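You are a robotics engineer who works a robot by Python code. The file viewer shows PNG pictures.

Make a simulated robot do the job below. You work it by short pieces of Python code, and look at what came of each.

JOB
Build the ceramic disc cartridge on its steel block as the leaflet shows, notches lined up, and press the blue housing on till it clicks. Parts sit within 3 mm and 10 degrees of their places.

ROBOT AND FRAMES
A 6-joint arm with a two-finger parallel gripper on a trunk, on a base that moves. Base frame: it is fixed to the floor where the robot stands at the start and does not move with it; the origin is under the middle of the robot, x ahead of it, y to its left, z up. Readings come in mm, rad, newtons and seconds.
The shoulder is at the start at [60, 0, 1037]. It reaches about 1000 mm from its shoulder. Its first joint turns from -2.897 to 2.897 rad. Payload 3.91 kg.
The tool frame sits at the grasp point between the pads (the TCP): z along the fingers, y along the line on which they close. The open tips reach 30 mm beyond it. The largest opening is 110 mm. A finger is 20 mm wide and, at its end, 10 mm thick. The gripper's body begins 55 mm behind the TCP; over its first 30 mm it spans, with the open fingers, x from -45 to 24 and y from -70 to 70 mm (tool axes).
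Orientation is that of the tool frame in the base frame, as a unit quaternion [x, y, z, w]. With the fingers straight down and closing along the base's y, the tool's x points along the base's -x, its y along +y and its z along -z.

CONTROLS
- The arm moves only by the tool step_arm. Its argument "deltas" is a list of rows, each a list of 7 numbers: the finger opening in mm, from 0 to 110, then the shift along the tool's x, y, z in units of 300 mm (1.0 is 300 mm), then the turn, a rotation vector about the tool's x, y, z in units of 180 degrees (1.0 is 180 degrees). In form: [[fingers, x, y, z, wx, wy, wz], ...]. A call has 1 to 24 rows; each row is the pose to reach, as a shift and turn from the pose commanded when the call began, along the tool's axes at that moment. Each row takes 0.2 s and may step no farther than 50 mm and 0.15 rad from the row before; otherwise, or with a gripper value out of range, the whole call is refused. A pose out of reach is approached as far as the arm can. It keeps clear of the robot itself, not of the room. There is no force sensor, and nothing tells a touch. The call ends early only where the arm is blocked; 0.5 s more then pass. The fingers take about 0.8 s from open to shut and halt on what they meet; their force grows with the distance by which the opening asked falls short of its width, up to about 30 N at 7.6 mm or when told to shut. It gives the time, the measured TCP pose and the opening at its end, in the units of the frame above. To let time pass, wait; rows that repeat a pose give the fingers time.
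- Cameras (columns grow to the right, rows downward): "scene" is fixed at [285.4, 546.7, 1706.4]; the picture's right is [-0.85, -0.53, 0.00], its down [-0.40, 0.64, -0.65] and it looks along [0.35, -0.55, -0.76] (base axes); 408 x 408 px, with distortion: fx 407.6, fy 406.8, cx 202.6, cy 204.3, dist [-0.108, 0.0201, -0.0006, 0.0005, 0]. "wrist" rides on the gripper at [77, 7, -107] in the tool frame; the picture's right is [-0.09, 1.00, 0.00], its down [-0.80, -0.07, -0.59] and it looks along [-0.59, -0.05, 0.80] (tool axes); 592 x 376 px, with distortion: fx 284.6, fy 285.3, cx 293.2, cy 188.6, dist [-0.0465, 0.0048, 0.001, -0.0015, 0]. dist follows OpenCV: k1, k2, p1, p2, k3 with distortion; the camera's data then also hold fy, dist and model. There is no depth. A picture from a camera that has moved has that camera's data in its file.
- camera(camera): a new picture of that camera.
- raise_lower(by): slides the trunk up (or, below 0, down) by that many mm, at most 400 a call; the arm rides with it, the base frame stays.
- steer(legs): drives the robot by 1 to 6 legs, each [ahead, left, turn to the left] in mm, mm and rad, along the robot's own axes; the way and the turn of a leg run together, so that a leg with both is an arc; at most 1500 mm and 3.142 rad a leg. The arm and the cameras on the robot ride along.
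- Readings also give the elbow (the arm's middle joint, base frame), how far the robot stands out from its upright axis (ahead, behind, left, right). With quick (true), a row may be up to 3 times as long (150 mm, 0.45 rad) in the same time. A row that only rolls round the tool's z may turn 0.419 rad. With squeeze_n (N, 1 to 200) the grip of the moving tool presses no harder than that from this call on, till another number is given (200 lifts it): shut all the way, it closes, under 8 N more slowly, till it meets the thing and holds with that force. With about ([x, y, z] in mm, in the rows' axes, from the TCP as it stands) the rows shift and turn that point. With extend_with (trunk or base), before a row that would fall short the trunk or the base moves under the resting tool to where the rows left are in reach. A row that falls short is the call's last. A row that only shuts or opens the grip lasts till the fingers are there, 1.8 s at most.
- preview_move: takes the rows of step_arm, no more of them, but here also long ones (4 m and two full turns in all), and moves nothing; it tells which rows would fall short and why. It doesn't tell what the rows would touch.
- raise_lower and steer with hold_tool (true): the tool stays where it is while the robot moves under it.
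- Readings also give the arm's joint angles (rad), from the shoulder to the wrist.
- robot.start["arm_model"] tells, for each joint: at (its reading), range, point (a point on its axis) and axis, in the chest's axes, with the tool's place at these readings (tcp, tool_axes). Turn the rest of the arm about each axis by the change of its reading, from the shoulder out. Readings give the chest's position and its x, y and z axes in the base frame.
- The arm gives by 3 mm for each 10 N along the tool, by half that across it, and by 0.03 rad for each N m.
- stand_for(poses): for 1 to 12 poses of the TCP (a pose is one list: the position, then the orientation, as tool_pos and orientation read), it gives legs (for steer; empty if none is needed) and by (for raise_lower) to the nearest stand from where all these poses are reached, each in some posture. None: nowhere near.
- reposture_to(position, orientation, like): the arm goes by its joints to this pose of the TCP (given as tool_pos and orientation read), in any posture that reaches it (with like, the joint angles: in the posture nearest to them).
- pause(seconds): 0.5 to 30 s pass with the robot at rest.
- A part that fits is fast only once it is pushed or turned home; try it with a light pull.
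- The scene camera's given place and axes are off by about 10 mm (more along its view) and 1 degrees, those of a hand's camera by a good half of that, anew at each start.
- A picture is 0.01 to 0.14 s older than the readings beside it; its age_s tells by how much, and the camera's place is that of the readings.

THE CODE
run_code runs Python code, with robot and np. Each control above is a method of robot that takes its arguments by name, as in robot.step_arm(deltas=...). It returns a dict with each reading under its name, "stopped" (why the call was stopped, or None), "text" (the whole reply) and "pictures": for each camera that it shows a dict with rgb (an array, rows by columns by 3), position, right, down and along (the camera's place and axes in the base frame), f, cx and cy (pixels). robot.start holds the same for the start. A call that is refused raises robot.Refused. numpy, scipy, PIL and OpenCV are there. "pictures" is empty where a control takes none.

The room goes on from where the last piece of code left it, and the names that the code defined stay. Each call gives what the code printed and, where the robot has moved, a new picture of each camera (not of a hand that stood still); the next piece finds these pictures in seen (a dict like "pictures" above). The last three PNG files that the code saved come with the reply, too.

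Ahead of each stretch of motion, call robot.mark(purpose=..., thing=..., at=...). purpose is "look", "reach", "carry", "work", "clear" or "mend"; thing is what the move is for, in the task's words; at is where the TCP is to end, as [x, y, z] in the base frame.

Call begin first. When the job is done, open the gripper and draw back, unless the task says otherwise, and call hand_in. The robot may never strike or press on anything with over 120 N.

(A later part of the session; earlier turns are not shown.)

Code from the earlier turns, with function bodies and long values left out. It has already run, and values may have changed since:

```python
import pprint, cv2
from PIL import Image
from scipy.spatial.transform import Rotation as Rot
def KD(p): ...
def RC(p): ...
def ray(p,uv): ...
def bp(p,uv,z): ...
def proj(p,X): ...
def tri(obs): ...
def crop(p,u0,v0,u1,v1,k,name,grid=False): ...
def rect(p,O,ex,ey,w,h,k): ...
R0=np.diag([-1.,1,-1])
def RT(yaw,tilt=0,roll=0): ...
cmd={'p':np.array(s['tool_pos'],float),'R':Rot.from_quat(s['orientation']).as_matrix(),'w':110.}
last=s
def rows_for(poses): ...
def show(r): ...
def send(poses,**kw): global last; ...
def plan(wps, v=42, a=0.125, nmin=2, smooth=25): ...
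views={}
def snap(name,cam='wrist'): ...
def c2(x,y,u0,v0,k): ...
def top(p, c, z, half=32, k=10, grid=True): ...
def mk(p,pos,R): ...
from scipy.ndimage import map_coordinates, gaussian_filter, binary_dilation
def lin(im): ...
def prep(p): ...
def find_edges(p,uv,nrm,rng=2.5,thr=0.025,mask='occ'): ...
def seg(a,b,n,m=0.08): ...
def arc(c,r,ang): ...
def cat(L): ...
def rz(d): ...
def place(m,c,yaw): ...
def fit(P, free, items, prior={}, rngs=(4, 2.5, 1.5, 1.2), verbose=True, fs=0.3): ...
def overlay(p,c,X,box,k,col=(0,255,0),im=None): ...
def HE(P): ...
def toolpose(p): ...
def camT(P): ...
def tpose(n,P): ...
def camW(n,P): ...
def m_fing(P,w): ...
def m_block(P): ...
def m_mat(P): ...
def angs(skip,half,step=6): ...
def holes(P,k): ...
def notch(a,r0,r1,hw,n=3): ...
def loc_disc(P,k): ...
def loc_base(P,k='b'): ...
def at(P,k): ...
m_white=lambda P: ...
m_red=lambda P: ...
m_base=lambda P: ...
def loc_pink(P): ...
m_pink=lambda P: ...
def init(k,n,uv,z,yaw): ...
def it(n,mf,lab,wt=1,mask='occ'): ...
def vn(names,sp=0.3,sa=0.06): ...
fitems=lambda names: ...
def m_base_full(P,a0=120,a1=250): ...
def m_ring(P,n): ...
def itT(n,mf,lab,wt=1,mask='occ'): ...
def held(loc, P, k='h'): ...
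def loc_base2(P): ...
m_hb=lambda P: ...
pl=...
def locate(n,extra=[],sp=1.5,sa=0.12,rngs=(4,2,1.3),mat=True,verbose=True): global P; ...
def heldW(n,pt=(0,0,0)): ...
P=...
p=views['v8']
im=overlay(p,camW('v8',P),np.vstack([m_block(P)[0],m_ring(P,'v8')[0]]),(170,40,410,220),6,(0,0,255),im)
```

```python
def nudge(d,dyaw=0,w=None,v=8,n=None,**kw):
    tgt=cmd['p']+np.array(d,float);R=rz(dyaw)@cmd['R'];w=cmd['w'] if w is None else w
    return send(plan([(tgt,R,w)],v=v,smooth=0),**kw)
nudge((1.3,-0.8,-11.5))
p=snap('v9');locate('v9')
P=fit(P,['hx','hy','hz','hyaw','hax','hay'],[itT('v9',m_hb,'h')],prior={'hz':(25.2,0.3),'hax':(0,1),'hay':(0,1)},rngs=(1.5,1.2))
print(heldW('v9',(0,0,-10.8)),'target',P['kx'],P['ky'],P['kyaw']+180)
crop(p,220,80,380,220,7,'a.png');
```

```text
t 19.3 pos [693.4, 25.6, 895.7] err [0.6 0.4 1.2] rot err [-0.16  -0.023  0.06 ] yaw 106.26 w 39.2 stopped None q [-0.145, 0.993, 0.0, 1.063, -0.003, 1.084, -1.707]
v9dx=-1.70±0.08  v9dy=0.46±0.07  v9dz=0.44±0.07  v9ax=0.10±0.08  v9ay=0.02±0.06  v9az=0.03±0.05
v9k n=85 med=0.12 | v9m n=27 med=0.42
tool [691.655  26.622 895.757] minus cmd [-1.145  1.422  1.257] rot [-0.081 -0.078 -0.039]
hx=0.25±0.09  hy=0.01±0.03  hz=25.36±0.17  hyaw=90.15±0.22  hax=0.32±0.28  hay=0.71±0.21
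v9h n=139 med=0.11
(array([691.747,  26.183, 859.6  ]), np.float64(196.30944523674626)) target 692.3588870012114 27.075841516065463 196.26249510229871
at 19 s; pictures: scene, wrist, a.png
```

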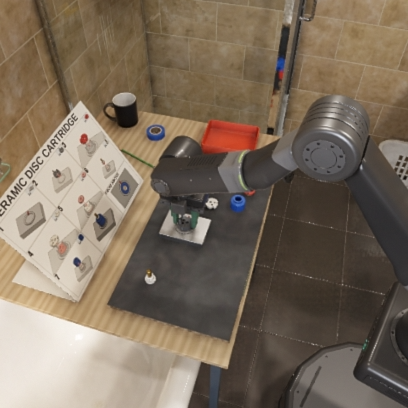

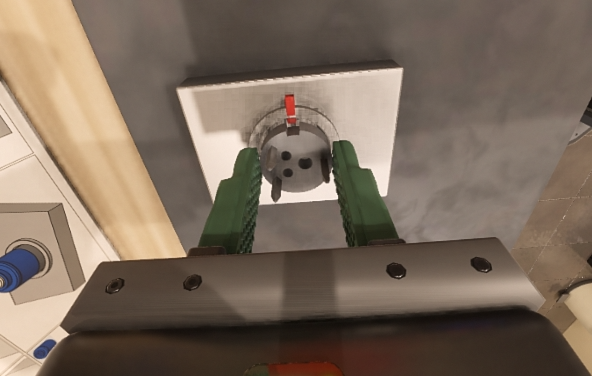

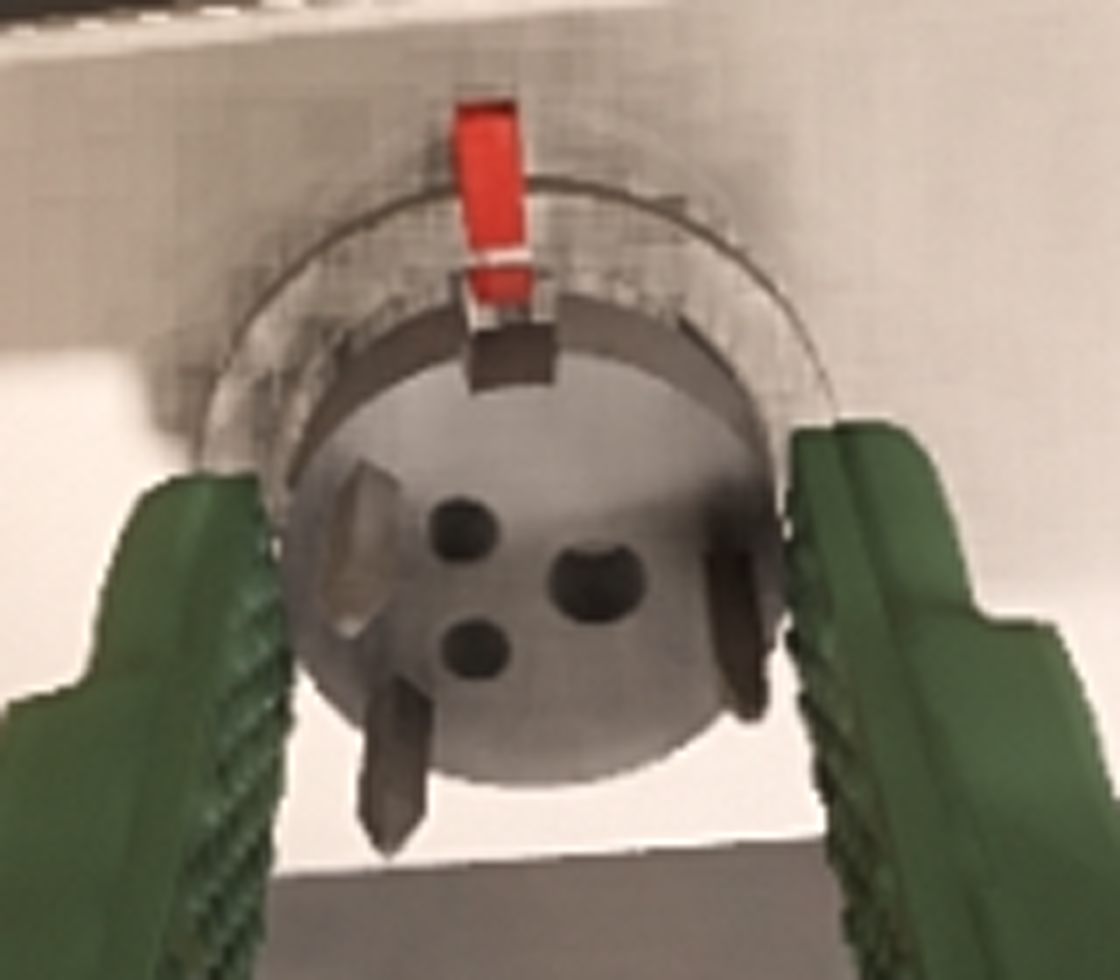

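```python
c=cmd['p'].copy();R=cmd['R']
send([(c+[0.7,0.6,-0.8],R,0),(c+[0.7,0.6,-1.8],R,0),(c+[0.7,0.6,-3.5],R,0),(c+[0.7,0.6,-5.5],R,0),(c+[0.7,0.6,-7.4],R,0)])
p=snap('v10');locate('v10')
P=fit(P,['hx','hy','hz','hyaw','hax','hay'],[itT('v10',lambda P:held(loc_base(P),P),'h')],prior={'hz':(25.2,0.5),'hax':(0,1),'hay':(0,1)},rngs=(2,1.5,1.2))
print(heldW('v10',(0,0,-10.8)),'target',P['kx'],P['ky'],P['kyaw']+180)
crop(p,220,80,380,220,7,'a.png');
```

```text
t 20.5 pos [694.4, 27.6, 890.3] err [0.9 1.8 3.2] rot err [-0.115 -0.344 -0.1  ] yaw 106.1 w 39.2 stopped None q [-0.147, 1.004, 0.0, 1.061, -0.003, 1.073, -1.707]
v10dx=-1.35±0.08  v10dy=-1.08±0.07  v10dz=0.68±0.07  v10ax=-0.01±0.09  v10ay=0.11±0.06  v10az=-0.01±0.05
v10k n=71 med=0.14 | v10m n=25 med=0.30
tool [693.267  24.496 890.399] minus cmd [-0.233 -1.304  3.299] rot [-0.115 -0.315 -0.044]
hx=-0.24±0.17  hy=0.01±0.03  hz=25.46±0.28  hyaw=90.17±0.23  hax=0.24±0.26  hay=6.11±0.25
v10h n=116 med=0.10
(array([693.669,  23.532, 854.208]), np.float64(196.30320847320087)) target 692.3588870012114 27.075841516065463 196.26249510229871
at 21 s; pictures: scene, wrist, a.png
```

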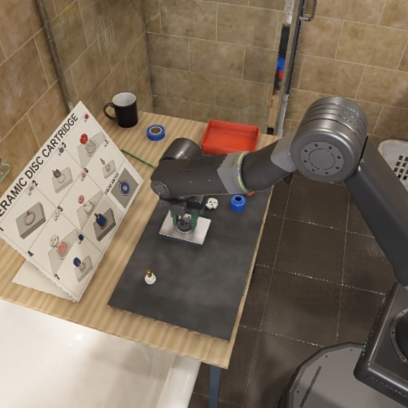

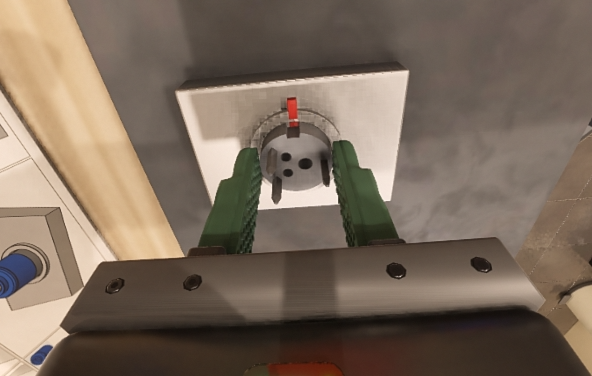

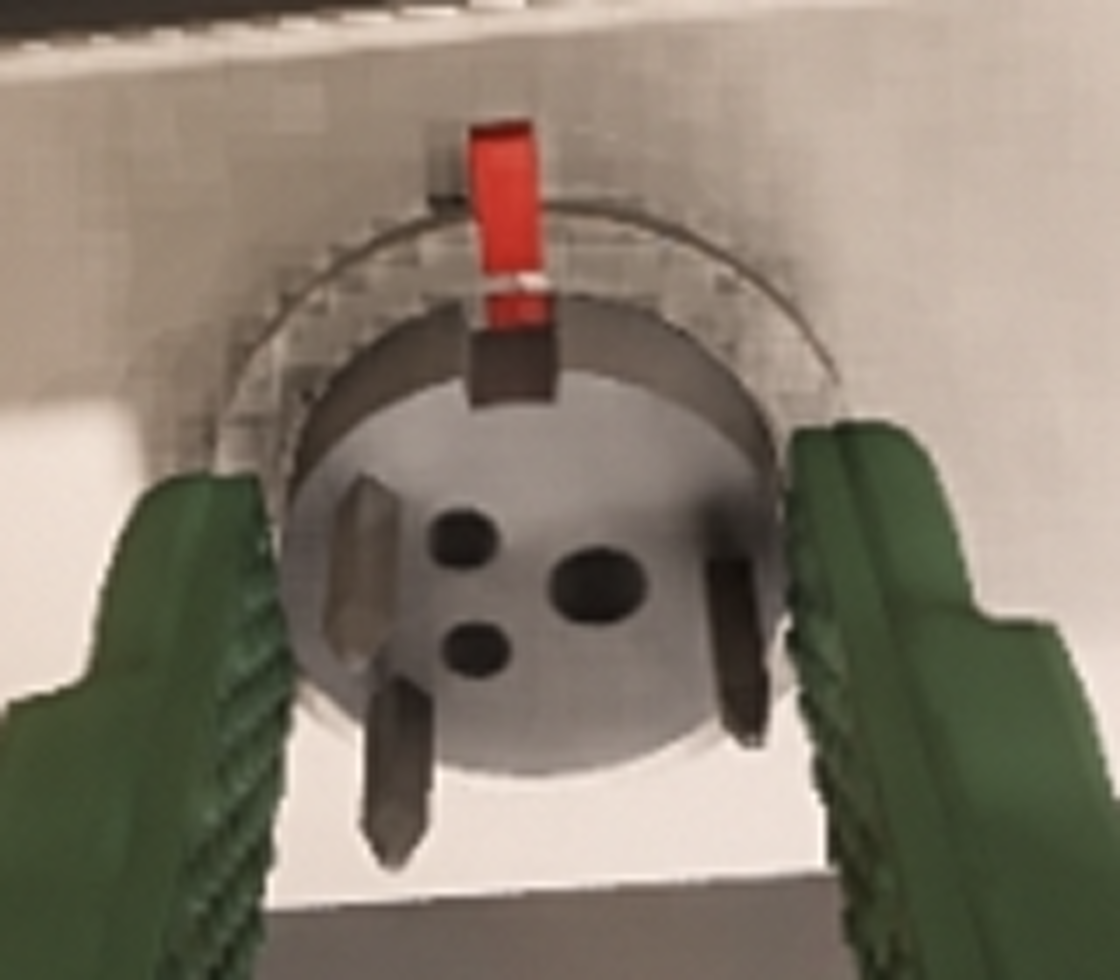

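```python
print(last['text'])
a=rect(dict(camW('v9',P),rgb=views['v9']['rgb']),np.array([860,230,832.7]),np.array([0,-1.,0]),np.array([-1.,0,0]),330,400,2.2)
b=rect(dict(camW('v10',P),rgb=views['v10']['rgb']),np.array([860,230,832.7]),np.array([0,-1.,0]),np.array([-1.,0,0]),330,400,2.2)
Image.fromarray(np.hstack([a,b])).save('a.png')
# track background points v9->v10 and test against the block-based poses
g0=cv2.cvtColor(views['v9']['rgb'],cv2.COLOR_RGB2GRAY);g1=cv2.cvtColor(views['v10']['rgb'],cv2.COLOR_RGB2GRAY)
m=np.zeros_like(g0);m[:250,:90]=255;m[250:350,:50]=255;m[:230,520:]=255
pts=cv2.goodFeaturesToTrack(g0,30,0.03,8,mask=m);p1,st,er=cv2.calcOpticalFlowPyrLK(g0,g1,pts,None,winSize=(13,13))
for u,v in zip(pts[:,0],p1[:,0]):
    X,r=tri([(camW('v9',P),u),(camW('v10',P),v)]);print(u,v-u,X.round(0),np.round(r[0]-r[1],2))
```

```text
time_s: 20.5
tool_pos: [694.4, 27.6, 890.3]
orientation: [0.799, -0.601, 0.003, -0.001]
width: 39.2
joint angles: [-0.147, 1.004, 0.0, 1.061, -0.003, 1.073, -1.707]
elbow: [393.1, 48.1, 1310.4]
joints allow a turn about the tool's z of: [4.712, -1.222]
trunk travel left (down, up): [-452.0, 88.0]
robot x, y, heading: [-1.2, -0.5, 0.004]
stands out: [755.0, 280.0, 280.0, 280.0]
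chest position: [2.5, -0.2, 1036.0]
chest axes: [[1.0, 0.0, -0.0014], [0.0, 1.0, -0.0002], [0.0014, 0.0002, 1.0]]
[ 11. 132.] [-3.734  3.296] [899.  72. 814.] [-2.73 -2.5 ]
[ 61. 203.] [-2.251  3.89 ] [899. 159. 793.] [-2.03 -1.17]
[ 10. 292.] [-3.642  5.784] [898. 188. 874.] [-2.6  -0.97]
[  6. 252.] [-3.307  3.942] [935. 194. 832.] [-2.63 -1.57]
[ 46. 212.] [-2.876  4.206] [894. 148. 818.] [-2.39 -1.41]
[589. 127.] [27.685 -1.243] [662. -48. 963.] [  0.5  -31.54]
[ 15. 304.] [-3.584  5.994] [893. 195. 880.] [-2.55 -0.88]
[576. 134.] [29.001 -2.108] [671. -48. 970.] [ -1.99 -38.55]
[  1. 279.] [-15.633   5.417] [765.  10. 964.] [ -7.71 -20.18]
[580. 121.] [36.677  1.12 ] [669. -49. 968.] [  6.2  -32.94]
[ 34. 153.] [-15.319 -13.767] [ 683.  -75. 1029.] [-34.15  25.66]
[588. 107.] [29.305 10.837] [645. -47. 949.] [  8.68 -10.97]
[ 32. 278.] [-3.006  5.317] [895. 194. 855.] [-2.29 -0.88]
[ 42. 270.] [-2.848  5.165] [891. 191. 848.] [-2.24 -0.89]
[565. 215.] [ 43.351 -18.271] [ 715.  -56. 1004.] [288.52 340.71]
[  1. 107.] [ 6.051 17.62 ] [771. -18. 940.] [13.6  -0.37]
[ 46. 146.] [-20.075 -21.595] [ 689.  -70. 1024.] [-41.88  25.39]
[578. 197.] [-21.561  40.824] [685. -44. 984.] [-63.94 -24.78]
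[ 46. 340.] [-2.423  5.463] [897. 272. 874.] [-1.87 -0.46]
[ 20. 247.] [-3.602  4.882] [898. 160. 849.] [-2.73 -1.43]
[ 26. 112.] [ 2.517 13.389] [788.  -4. 915.] [6.75 0.48]
[ 19. 238.] [-3.548  4.761] [900. 155. 845.] [-2.69 -1.45]
[568. 144.] [-155.663  -76.813] [ 715.  -56. 1008.] [-58.41  77.01]
[ 36. 240.] [-2.582  4.829] [903. 175. 829.] [-2.03 -0.86]
[585. 135.] [31.627 -3.45 ] [676. -49. 975.] [ -5.63 -46.47]
[ 7. 83.] [ 7.223 21.607] [757. -29. 950.] [17.13 -0.13]
[ 49. 251.] [-2.762  4.591] [893. 185. 831.] [-2.29 -1.11]
[ 19. 132.] [-4.05   2.762] [885.  65. 822.] [-2.97 -3.33]
[589. 175.] [ 27.265 -23.016] [ 733.  -60. 1017.] [78.39 43.6 ]
at 21 s; pictures: a.png
```

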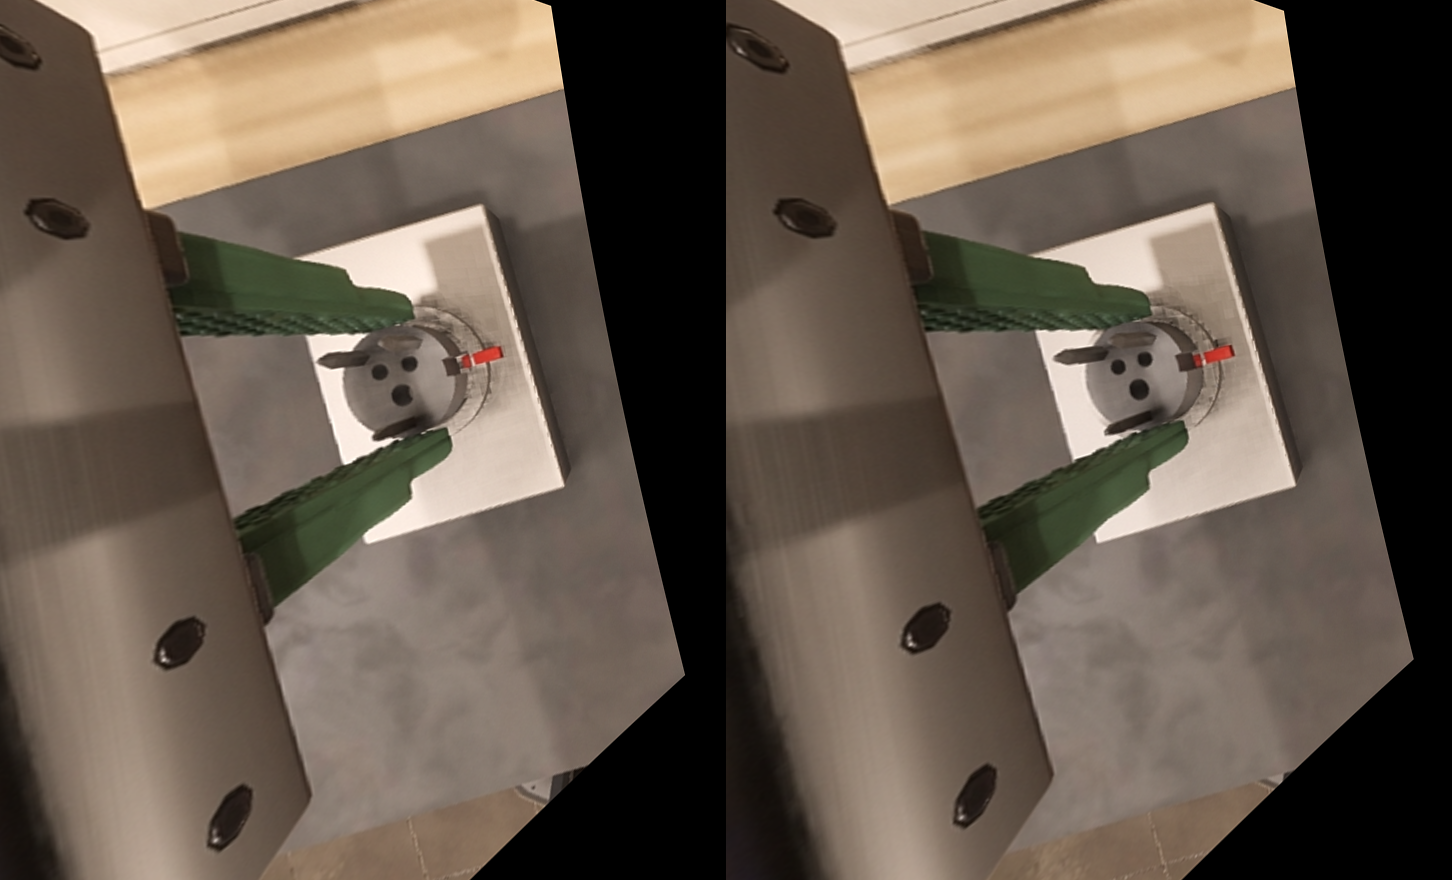

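```python
def hp(im):
    g=np.log(im.astype(float).mean(-1)+5);return (gaussian_filter(g,1.5)-gaussian_filter(g,10))
A,B=hp(a),hp(b)
def shift(A,B,r0,r1,c0,c1,m=14):
    t=A[r0:r1,c0:c1].astype(np.float32);S=B[r0-m:r1+m,c0-m:c1+m].astype(np.float32)
    c=cv2.matchTemplate(S,t,cv2.TM_CCOEFF_NORMED);i,j=np.unravel_index(c.argmax(),c.shape)
    i=np.clip(i,1,2*m-1);j=np.clip(j,1,2*m-1)
    di=0.5*(c[i-1,j]-c[i+1,j])/(c[i-1,j]-2*c[i,j]+c[i+1,j]);dj=0.5*(c[i,j-1]-c[i,j+1])/(c[i,j-1]-2*c[i,j]+c[i,j+1])
    return round(-(i+di-m)/2.2,2),round(-(j+dj-m)/2.2,2),round(float(c.max()),2)
for box in[(580,740,340,500),(580,660,340,420),(660,740,420,500),(560,700,560,640),(30,110,230,400),(170,250,380,540),(440,530,480,590)]: print(box,shift(A,B,*box))
O=np.array([905,-50,832.]);ex=np.array([-0.279,0.960,0]);ey=np.array([0.48,0.14,0.866])
a2=rect(dict(camW('v9',P),rgb=views['v9']['rgb']),O+ey*90,ex,-ey,330,110,3);b2=rect(dict(camW('v10',P),rgb=views['v10']['rgb']),O+ey*90,ex,-ey,330,110,3)
Image.fromarray(np.vstack([a2,b2])).save('a.png')
Image.fromarray(np.dstack([np.clip(128+A*1500,0,255),np.clip(128+B*1500,0,255),np.clip(128+B*1500,0,255)]).astype(np.uint8)).save('b.png')
```

```text
(580, 740, 340, 500) (np.float64(0.93), np.float64(-2.66), 0.97)
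(580, 660, 340, 420) (np.float64(0.9), np.float64(-2.75), 0.98)
(660, 740, 420, 500) (np.float64(1.0), np.float64(-2.69), 0.97)
(560, 700, 560, 640) (np.float64(3.97), np.float64(-3.31), 0.79)
(30, 110, 230, 400) (np.float64(0.45), np.float64(-2.25), 0.99)
(170, 250, 380, 540) (np.float64(0.82), np.float64(-2.31), 0.99)
(440, 530, 480, 590) (np.float64(0.35), np.float64(-2.43), 0.99)
at 21 s; pictures: a.png, b.png
```

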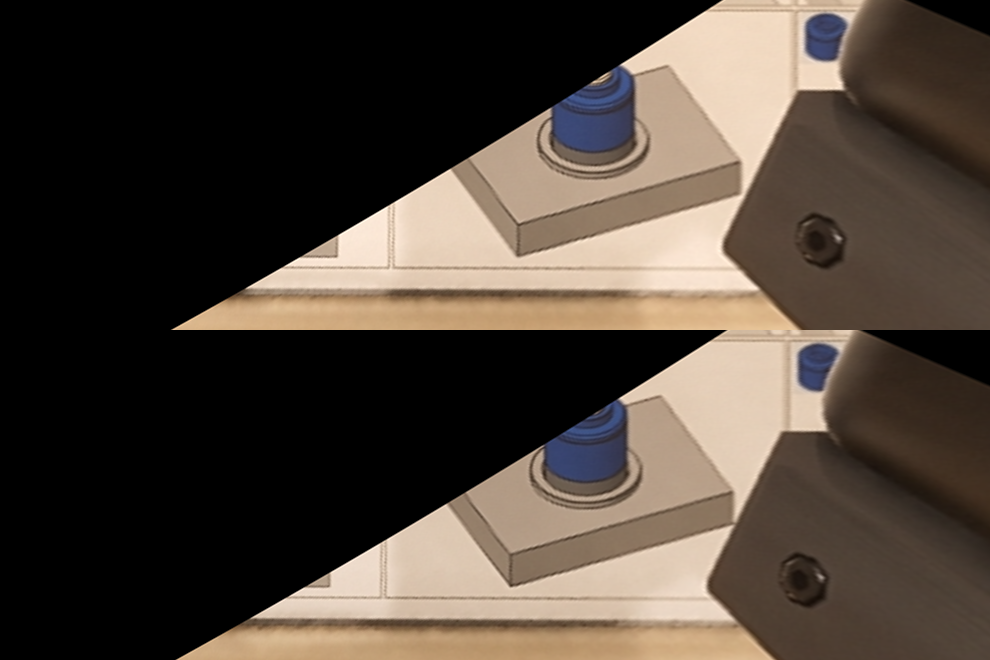

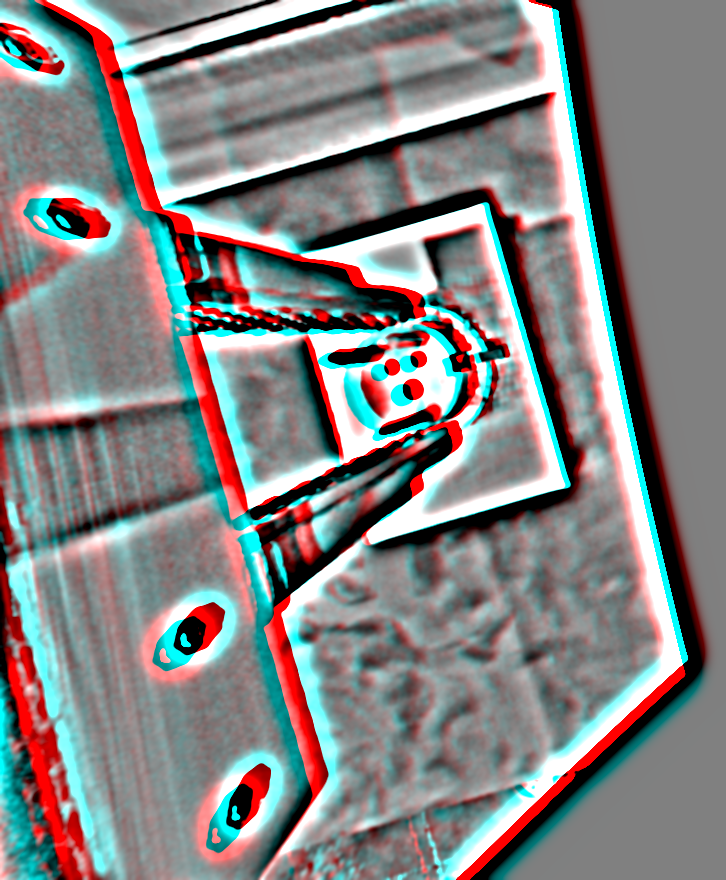

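```python
P['v10dx']-=0.85;P['v10dy']+=2.6
locate('v10',rngs=(1.5,1.2))
print(heldW('v10',(0,0,-10.8)),heldW('v10',(0,20,-10.8)),heldW('v10',(0,-20,-10.8)),'target',P['kx'],P['ky'],P['kyaw']+180)
def m_key(P):
    h=P['yh'];w=P['yw'];r=P['yr']
    return place(cat([seg((r,-w,h),(r,w,h),5,0.2),seg((r,-w,h),(20.8,-w,h),4,0.25),seg((r,w,h),(20.8,w,h),4,0.25)]),(P['kx'],P['ky'],P['kz']),P['kyaw']-90)
P.update(yh=4.8,yw=2.3,yr=18)
P=fit(P,['yh','yw','yr'],[it(n,m_key,'y') for n in('v2','v8','v9')],rngs=(1.5,1.2))
p=views['v10'];box=(170,50,420,220);im=overlay(p,camT(P),m_hb(P)[0],box,6);im=overlay(p,camW('v10',P),np.vstack([m_block(P)[0],m_ring(P,'v10')[0],m_key(P)[0]]),box,6,(0,0,255),im);Image.fromarray(im).save('a.png')
ims=[overlay(views[n],camW(n,P),m_key(P)[0],bx,14) for n,bx in(('v2',(262,115,298,151)),('v4',(50,222,86,258)),('v8',(272,82,308,118)))]
Image.fromarray(np.hstack(ims)).save('b.png')
```

```text
v10dx=-1.95±0.08  v10dy=1.28±0.06  v10dz=0.78±0.07  v10ax=0.10±0.08  v10ay=0.17±0.06  v10az=-0.08±0.05
v10k n=84 med=0.15 | v10m n=27 med=0.39
tool [692.661  26.851 890.503] minus cmd [-0.839  1.051  3.403] rot [-0.01  -0.257 -0.116]
(array([693.025,  25.954, 854.31 ]), np.float64(196.2317690745502)) (array([698.584,   6.863, 856.466]), np.float64(196.2317690745502)) (array([687.467,  45.045, 852.153]), np.float64(196.2317690745502)) target 692.3588870012114 27.075841516065463 196.26249510229871
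yh=4.34±0.16  yw=2.36±0.05  yr=18.05±0.07
v2y n=13 med=0.05 | v8y n=13 med=0.14 | v9y n=13 med=0.19
at 21 s; pictures: a.png, b.png
```

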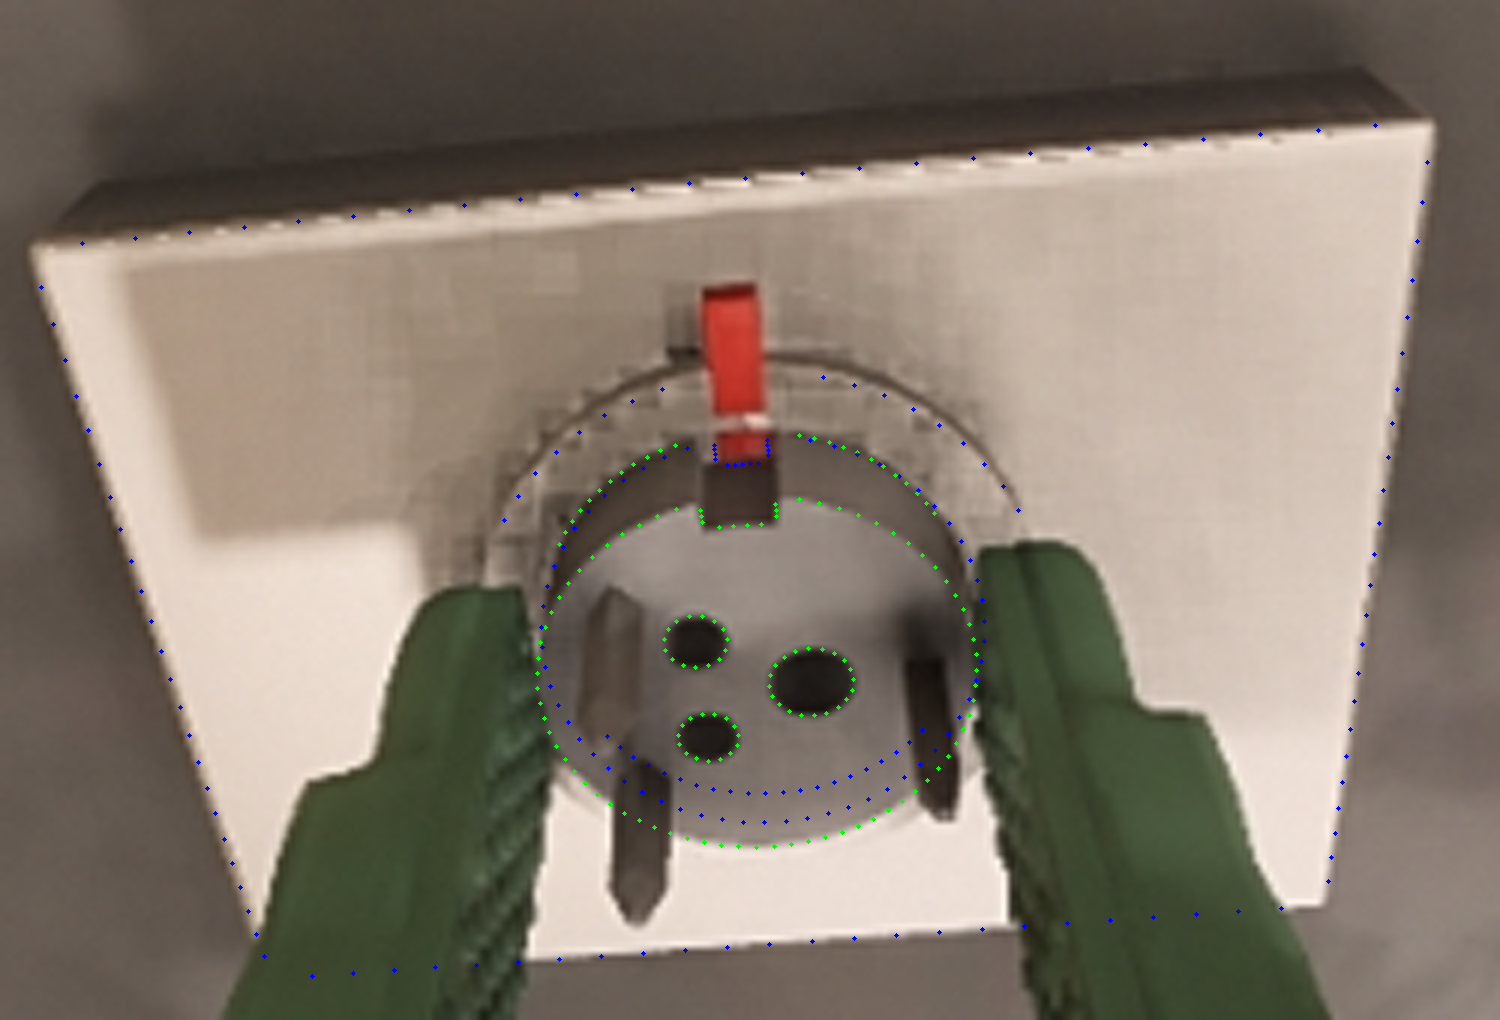

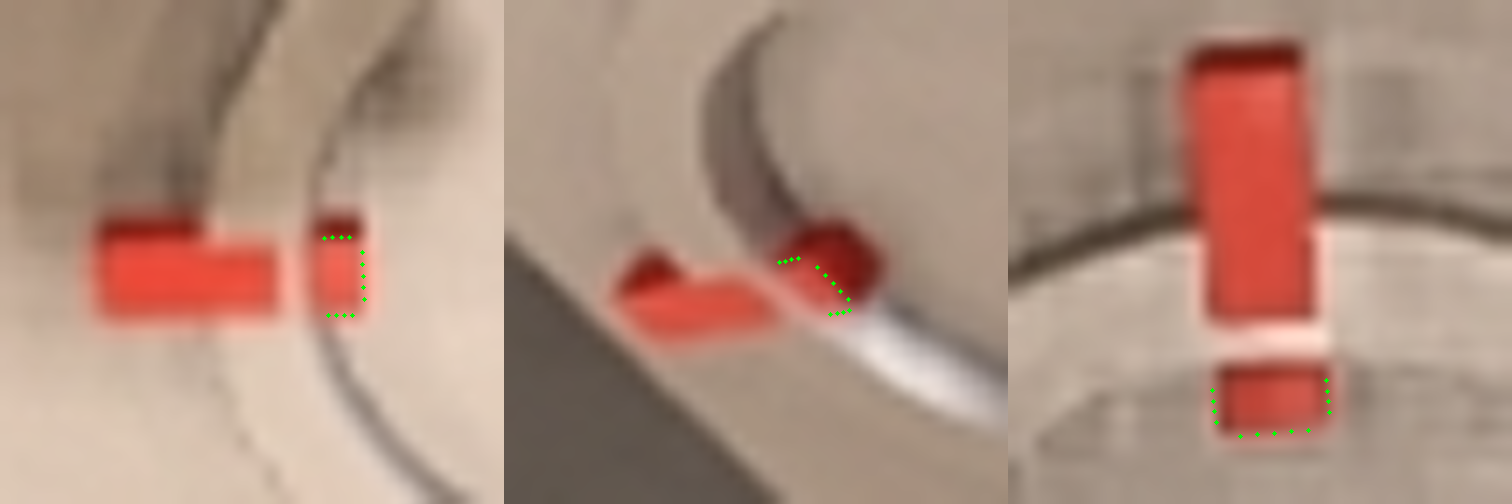

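```python
robot.mark(purpose="mend",thing="grey base",at=[692.3,27.2,888])
c=cmd['p'].copy();R=cmd['R']
send([(c+[-0.4,0.9,1.2],R,0),(c+[-0.7,1.6,1.0],R,0),(c+[-0.7,1.6,0],R,0),(c+[-0.5,1.0,-0.6],R,0)])
def guess(n,prev):
    # start from the previous view's offset against the commanded pose
    vn([n]);
    for a in('dx','dy','dz','ax','ay','az'): P[n+a]=P[prev+a]
def refit_held(n,loc,pz=0.5,pa=3,rngs=(2.5,1.5,1.2),mask='occ'):
    global P
    P=fit(P,['hx','hy','hz','hyaw','hax','hay'],[itT(n,lambda P:held(loc(P),P),'h',mask=mask)],prior={'hz':(P['hz'],pz),'hax':(0,pa),'hay':(0,pa)},rngs=rngs)
p=snap('v11');guess('v11','v9');locate('v11',rngs=(2.5,1.5,1.2))
P['hay']=2;refit_held('v11',loc_base,pa=5,rngs=(3,2,1.5,1.2))
print(heldW('v11',(0,0,-10.8)),'target',P['kx'],P['ky'],P['kyaw']+180)
box=(170,50,420,220);im=overlay(p,camT(P),held(loc_base(P),P)[0],box,6);im=overlay(p,camW('v11',P),np.vstack([m_block(P)[0],m_key(P)[0]]),box,6,(0,0,255),im);Image.fromarray(im).save('a.png')
```

```text
t 21.4 pos [694.3, 27.7, 890.3] err [1.3 0.9 3.8] rot err [-0.115 -0.344 -0.1  ] yaw 106.1 w 39.2 stopped None q [-0.147, 1.004, 0.0, 1.061, -0.005, 1.072, -1.703]
v11dx=-2.08±0.07  v11dy=1.72±0.06  v11dz=0.62±0.07  v11ax=-0.03±0.08  v11ay=0.09±0.06  v11az=-0.01±0.05
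v11k n=82 med=0.13 | v11m n=28 med=0.21
tool [692.443  27.401 890.359] minus cmd [-0.557  0.601  3.859] rot [-0.191 -0.363 -0.076]
hx=-0.04±0.18  hy=0.03±0.03  hz=25.14±0.29  hyaw=90.24±0.22  hax=0.44±0.26  hay=6.39±0.26
v11h n=117 med=0.08
(array([692.886,  26.139, 854.494]), np.float64(196.30872057071613)) target 692.3588870012114 27.075841516065463 196.26249510229871
at 21 s; pictures: scene, wrist, a.png
```

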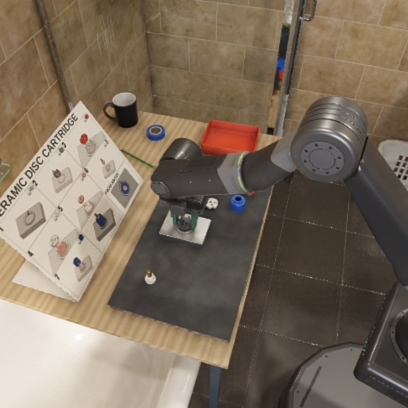

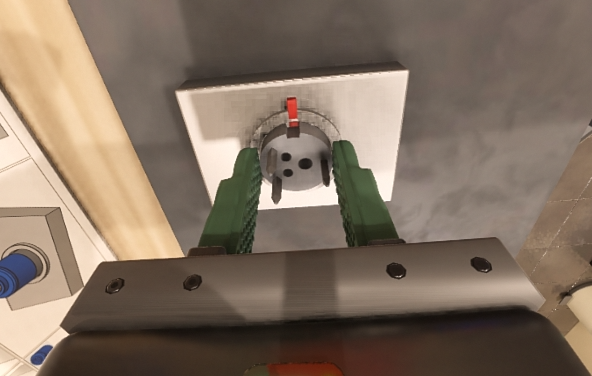

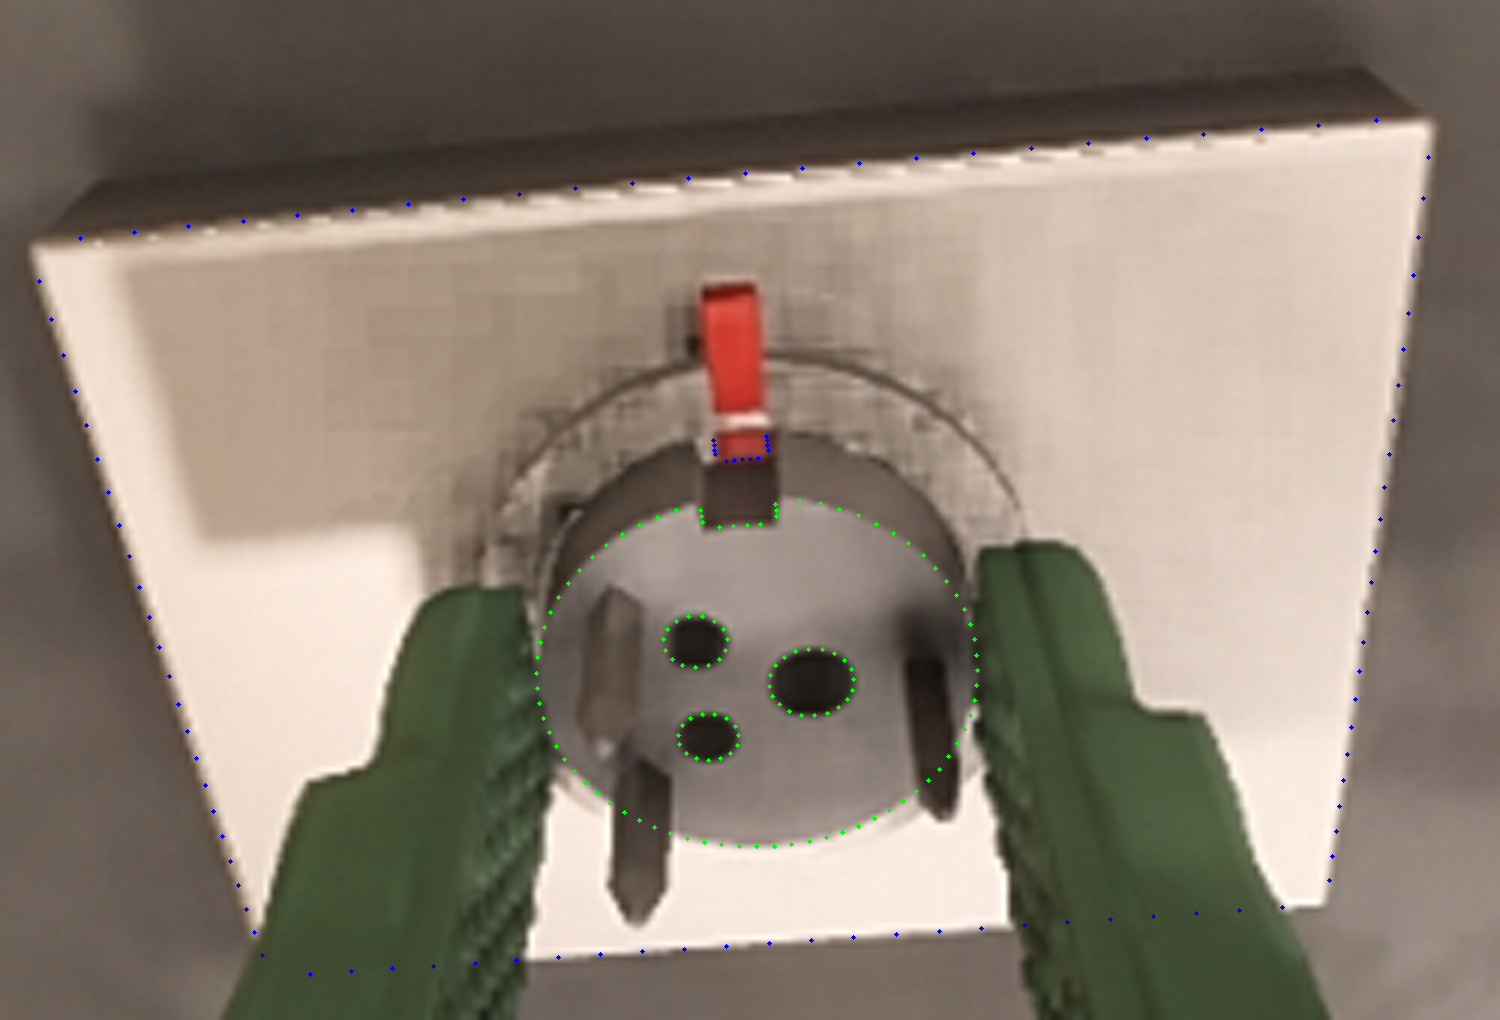

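```python
c=cmd['p'].copy();R=cmd['R']
send([(c+[0,0.1,2.2],R,0),(c+[-0.1,0.4,3.6],R,0)])
def m_mark(P):
    h=P['yH'];w=P['yW']
    return place(cat([seg((P['y0'],-w,h),(P['y1'],-w,h),8,0.15),seg((P['y0'],w,h),(P['y1'],w,h),8,0.15),seg((P['y0'],-w,h),(P['y0'],w,h),5,0.22),seg((P['y1'],-w,h),(P['y1'],w,h),5,0.22)]),(P['kx'],P['ky'],P['kz']),P['kyaw']-90)
P.update(yH=5,yW=2.4,y0=22.5,y1=32.5)
P=fit(P,['yH','yW','y0','y1'],[it(n,m_mark,'y') for n in('v2','v4','v8','v9')],rngs=(1.5,1.2))
p=snap('v12');guess('v12','v9');locate('v12',extra=[it('v12',m_mark,'y',1.5)],rngs=(2.5,1.5,1.2))
refit_held('v12',loc_base,pa=5)
print(heldW('v12',(0,0,-10.8)),heldW('v12',(0,20,-10.8)),heldW('v12',(0,-20,-10.8)),'target',P['kx'],P['ky'],P['kyaw']+180)
box=(220,80,380,220);im=overlay(p,camW('v12',P),np.vstack([m_block(P)[0],m_key(P)[0],m_mark(P)[0]]),box,8,(0,0,255));Image.fromarray(im).save('a.png')
```

```text
t 22.3 pos [694.0, 28.1, 890.6] err [1.1 0.9 0.5] rot err [-0.16  -0.023  0.06 ] yaw 106.26 w 39.2 stopped None q [-0.147, 1.002, 0.0, 1.061, -0.003, 1.075, -1.705]
yH=4.55±0.06  yW=2.29±0.04  y0=22.74±0.05  y1=33.02±0.05
v2y n=26 med=0.11 | v4y n=25 med=0.12 | v8y n=26 med=0.14 | v9y n=26 med=0.21
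v12dx=-1.99±0.06  v12dy=1.93±0.06  v12dz=0.40±0.07  v12ax=0.08±0.08  v12ay=0.14±0.06  v12az=0.14±0.05
v12k n=77 med=0.15 | v12m n=26 med=0.41 | v12y n=24 med=0.31
tool [692.427  28.088 890.458] minus cmd [-0.473  0.888  0.358] rot [-0.055 -0.014  0.026]
hx=0.08±0.18  hy=0.05±0.03  hz=24.92±0.29  hyaw=90.28±0.22  hax=0.52±0.27  hay=6.46±0.26
v12h n=115 med=0.10
(array([692.657,  26.774, 854.808]), np.float64(196.44309466489813)) (array([698.303,   7.722, 857.076]), np.float64(196.44309466489813)) (array([687.012,  45.826, 852.539]), np.float64(196.44309466489813)) target 692.3588870012114 27.075841516065463 196.26249510229871
at 22 s; pictures: scene, wrist, a.png
```

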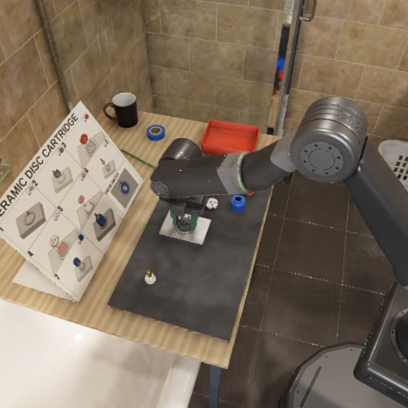

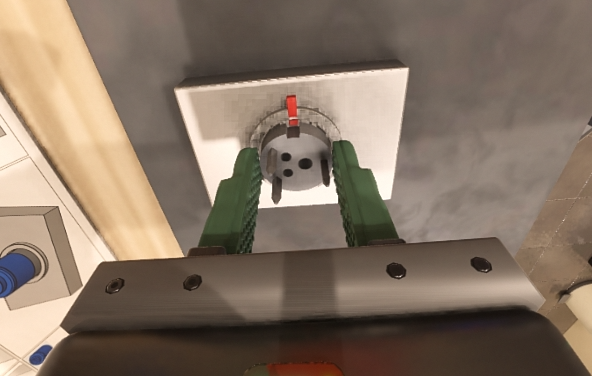

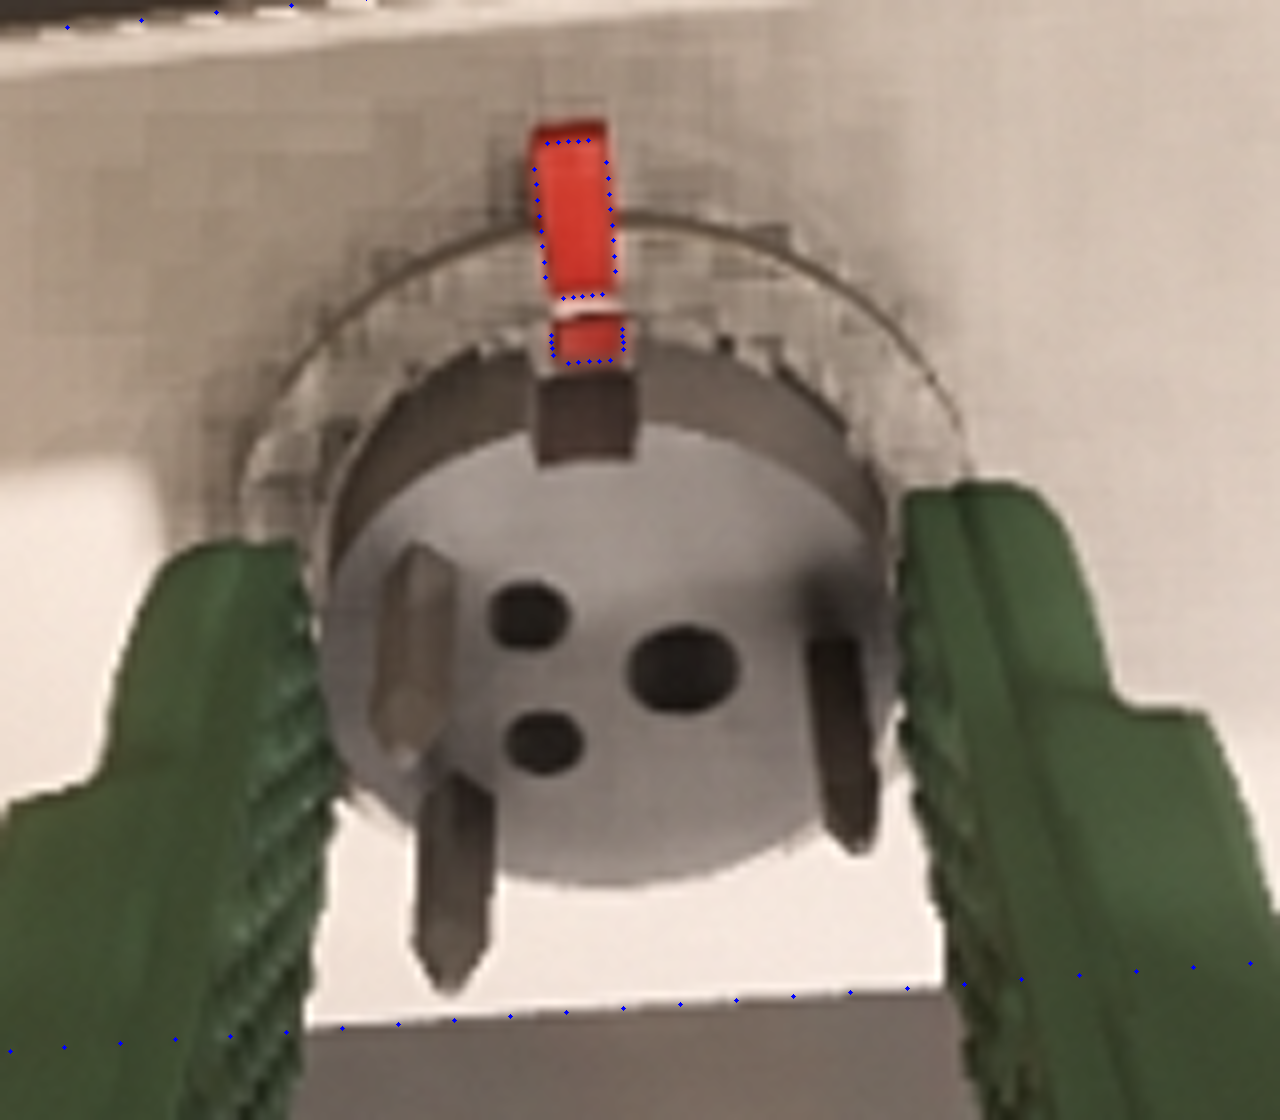

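```python
robot.mark(purpose="carry",thing="grey base",at=[692.3,27.4,888])
c=cmd['p'].copy();R=cmd['R']
send([(c+[0,0.1,-1.2],R,0),(c+[0,-0.1,-2.6],R,0),(c+[0,-0.4,-3.8],R,0)])
p=snap('v13');guess('v13','v12');locate('v13',extra=[it('v13',m_mark,'y',1.5)],rngs=(2.5,1.5,1.2))
P['hay']=2;refit_held('v13',loc_base,pa=5,rngs=(3,2,1.5,1.2))
print(heldW('v13',(0,0,-10.8)),heldW('v13',(0,20,-10.8)),heldW('v13',(0,-20,-10.8)),'target',P['kx'],P['ky'],P['kyaw']+180)
box=(220,80,380,220);im=overlay(p,camW('v13',P),np.vstack([m_block(P)[0],m_key(P)[0],m_mark(P)[0]]),box,8,(0,0,255));Image.fromarray(im).save('a.png')
```

```text
t 23.1 pos [694.0, 28.0, 886.9] err [1.1 1.2 0.6] rot err [-0.138 -0.183  0.06 ] yaw 106.26 w 39.2 stopped None q [-0.147, 1.005, 0.0, 1.063, -0.003, 1.068, -1.705]
v13dx=-1.89±0.05  v13dy=0.80±0.05  v13dz=0.58±0.07  v13ax=0.09±0.07  v13ay=0.10±0.05  v13az=0.08±0.04
v13k n=84 med=0.12 | v13m n=25 med=0.33 | v13y n=26 med=0.17
tool [692.559  27.386 888.357] minus cmd [-0.341  0.586  2.057] rot [-0.077 -0.174 -0.04 ]
hx=0.48±0.18  hy=0.04±0.03  hz=24.77±0.30  hyaw=90.27±0.21  hax=0.38±0.31  hay=0.53±0.32
v13h n=116 med=0.09
(array([692.717,  26.745, 852.786]), np.float64(196.43063967555398)) (array([698.375,   7.563, 853.014]), np.float64(196.43063967555398)) (array([687.06 ,  45.927, 852.558]), np.float64(196.43063967555398)) target 692.3588870012114 27.075841516065463 196.26249510229871
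at 23 s; pictures: scene, wrist, a.png
```

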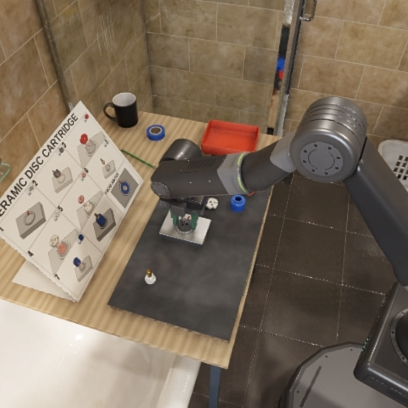

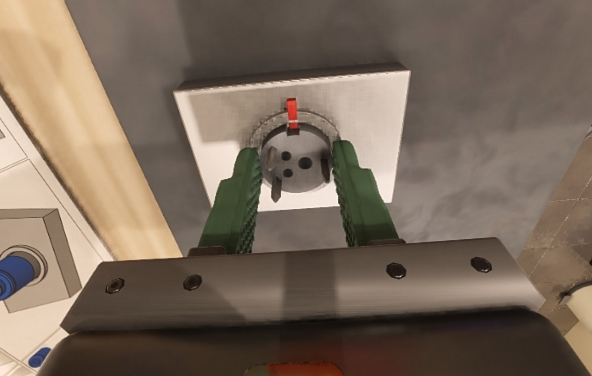

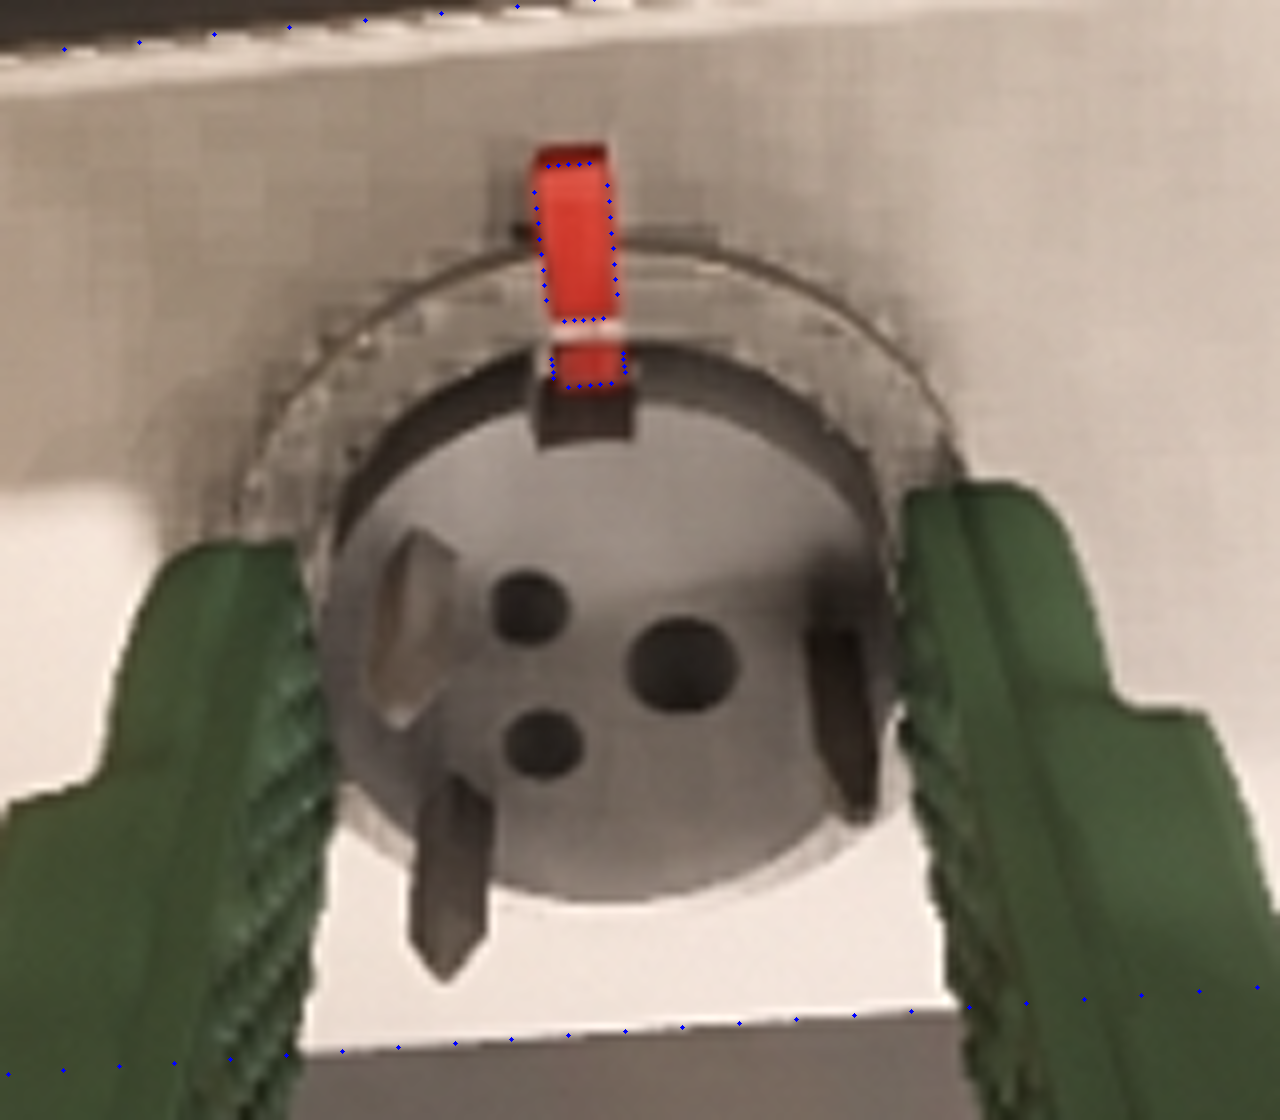

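```python
robot.mark(purpose="clear",thing="grey base",at=[692,27,925])
c=cmd['p'].copy();R=cmd['R']
send([(c+[0,0,1.2],R,0),(c+[0,0,1.2],R,54)])
send(plan([(c+[0,0,36],R,54)],v=20))
p=snap('v14')
robot.mark(purpose="reach",thing="red seal",at=[618,-185,905])
send(plan([((675,-20,935),RT(97),54),((620,-178,922),RT(68),52),((618,-186,905),RT(66.2),52)],v=40,smooth=20))
p=snap('v15')
crop(views['v14'],220,60,380,200,7,'a.png');crop(p,200,60,400,220,6,'b.png');
```

```text
t 23.8 pos [694.1, 27.7, 887.2] err [ 1.2  0.9 -0.3] rot err [-0.138 -0.183  0.06 ] yaw 106.26 w 54.1 stopped None q [-0.147, 1.007, 0.0, 1.063, -0.003, 1.068, -1.705]
t 25.0 pos [693.9, 28.6, 921.5] err [ 1.   1.8 -0.8] rot err [-0.138 -0.183  0.06 ] yaw 106.26 w 54.1 stopped None q [-0.148, 0.958, 0.0, 1.045, -0.003, 1.133, -1.703]
t 27.8 pos [620.4, -186.0, 906.2] err [2.4 0.  1.2] rot err [-0.029  0.255 -0.027] yaw 66.17 w 52.3 stopped None q [0.209, 0.899, 0.0, 1.227, 0.0, 1.018, -1.365]
at 28 s; pictures: scene, wrist, a.png, b.png
```

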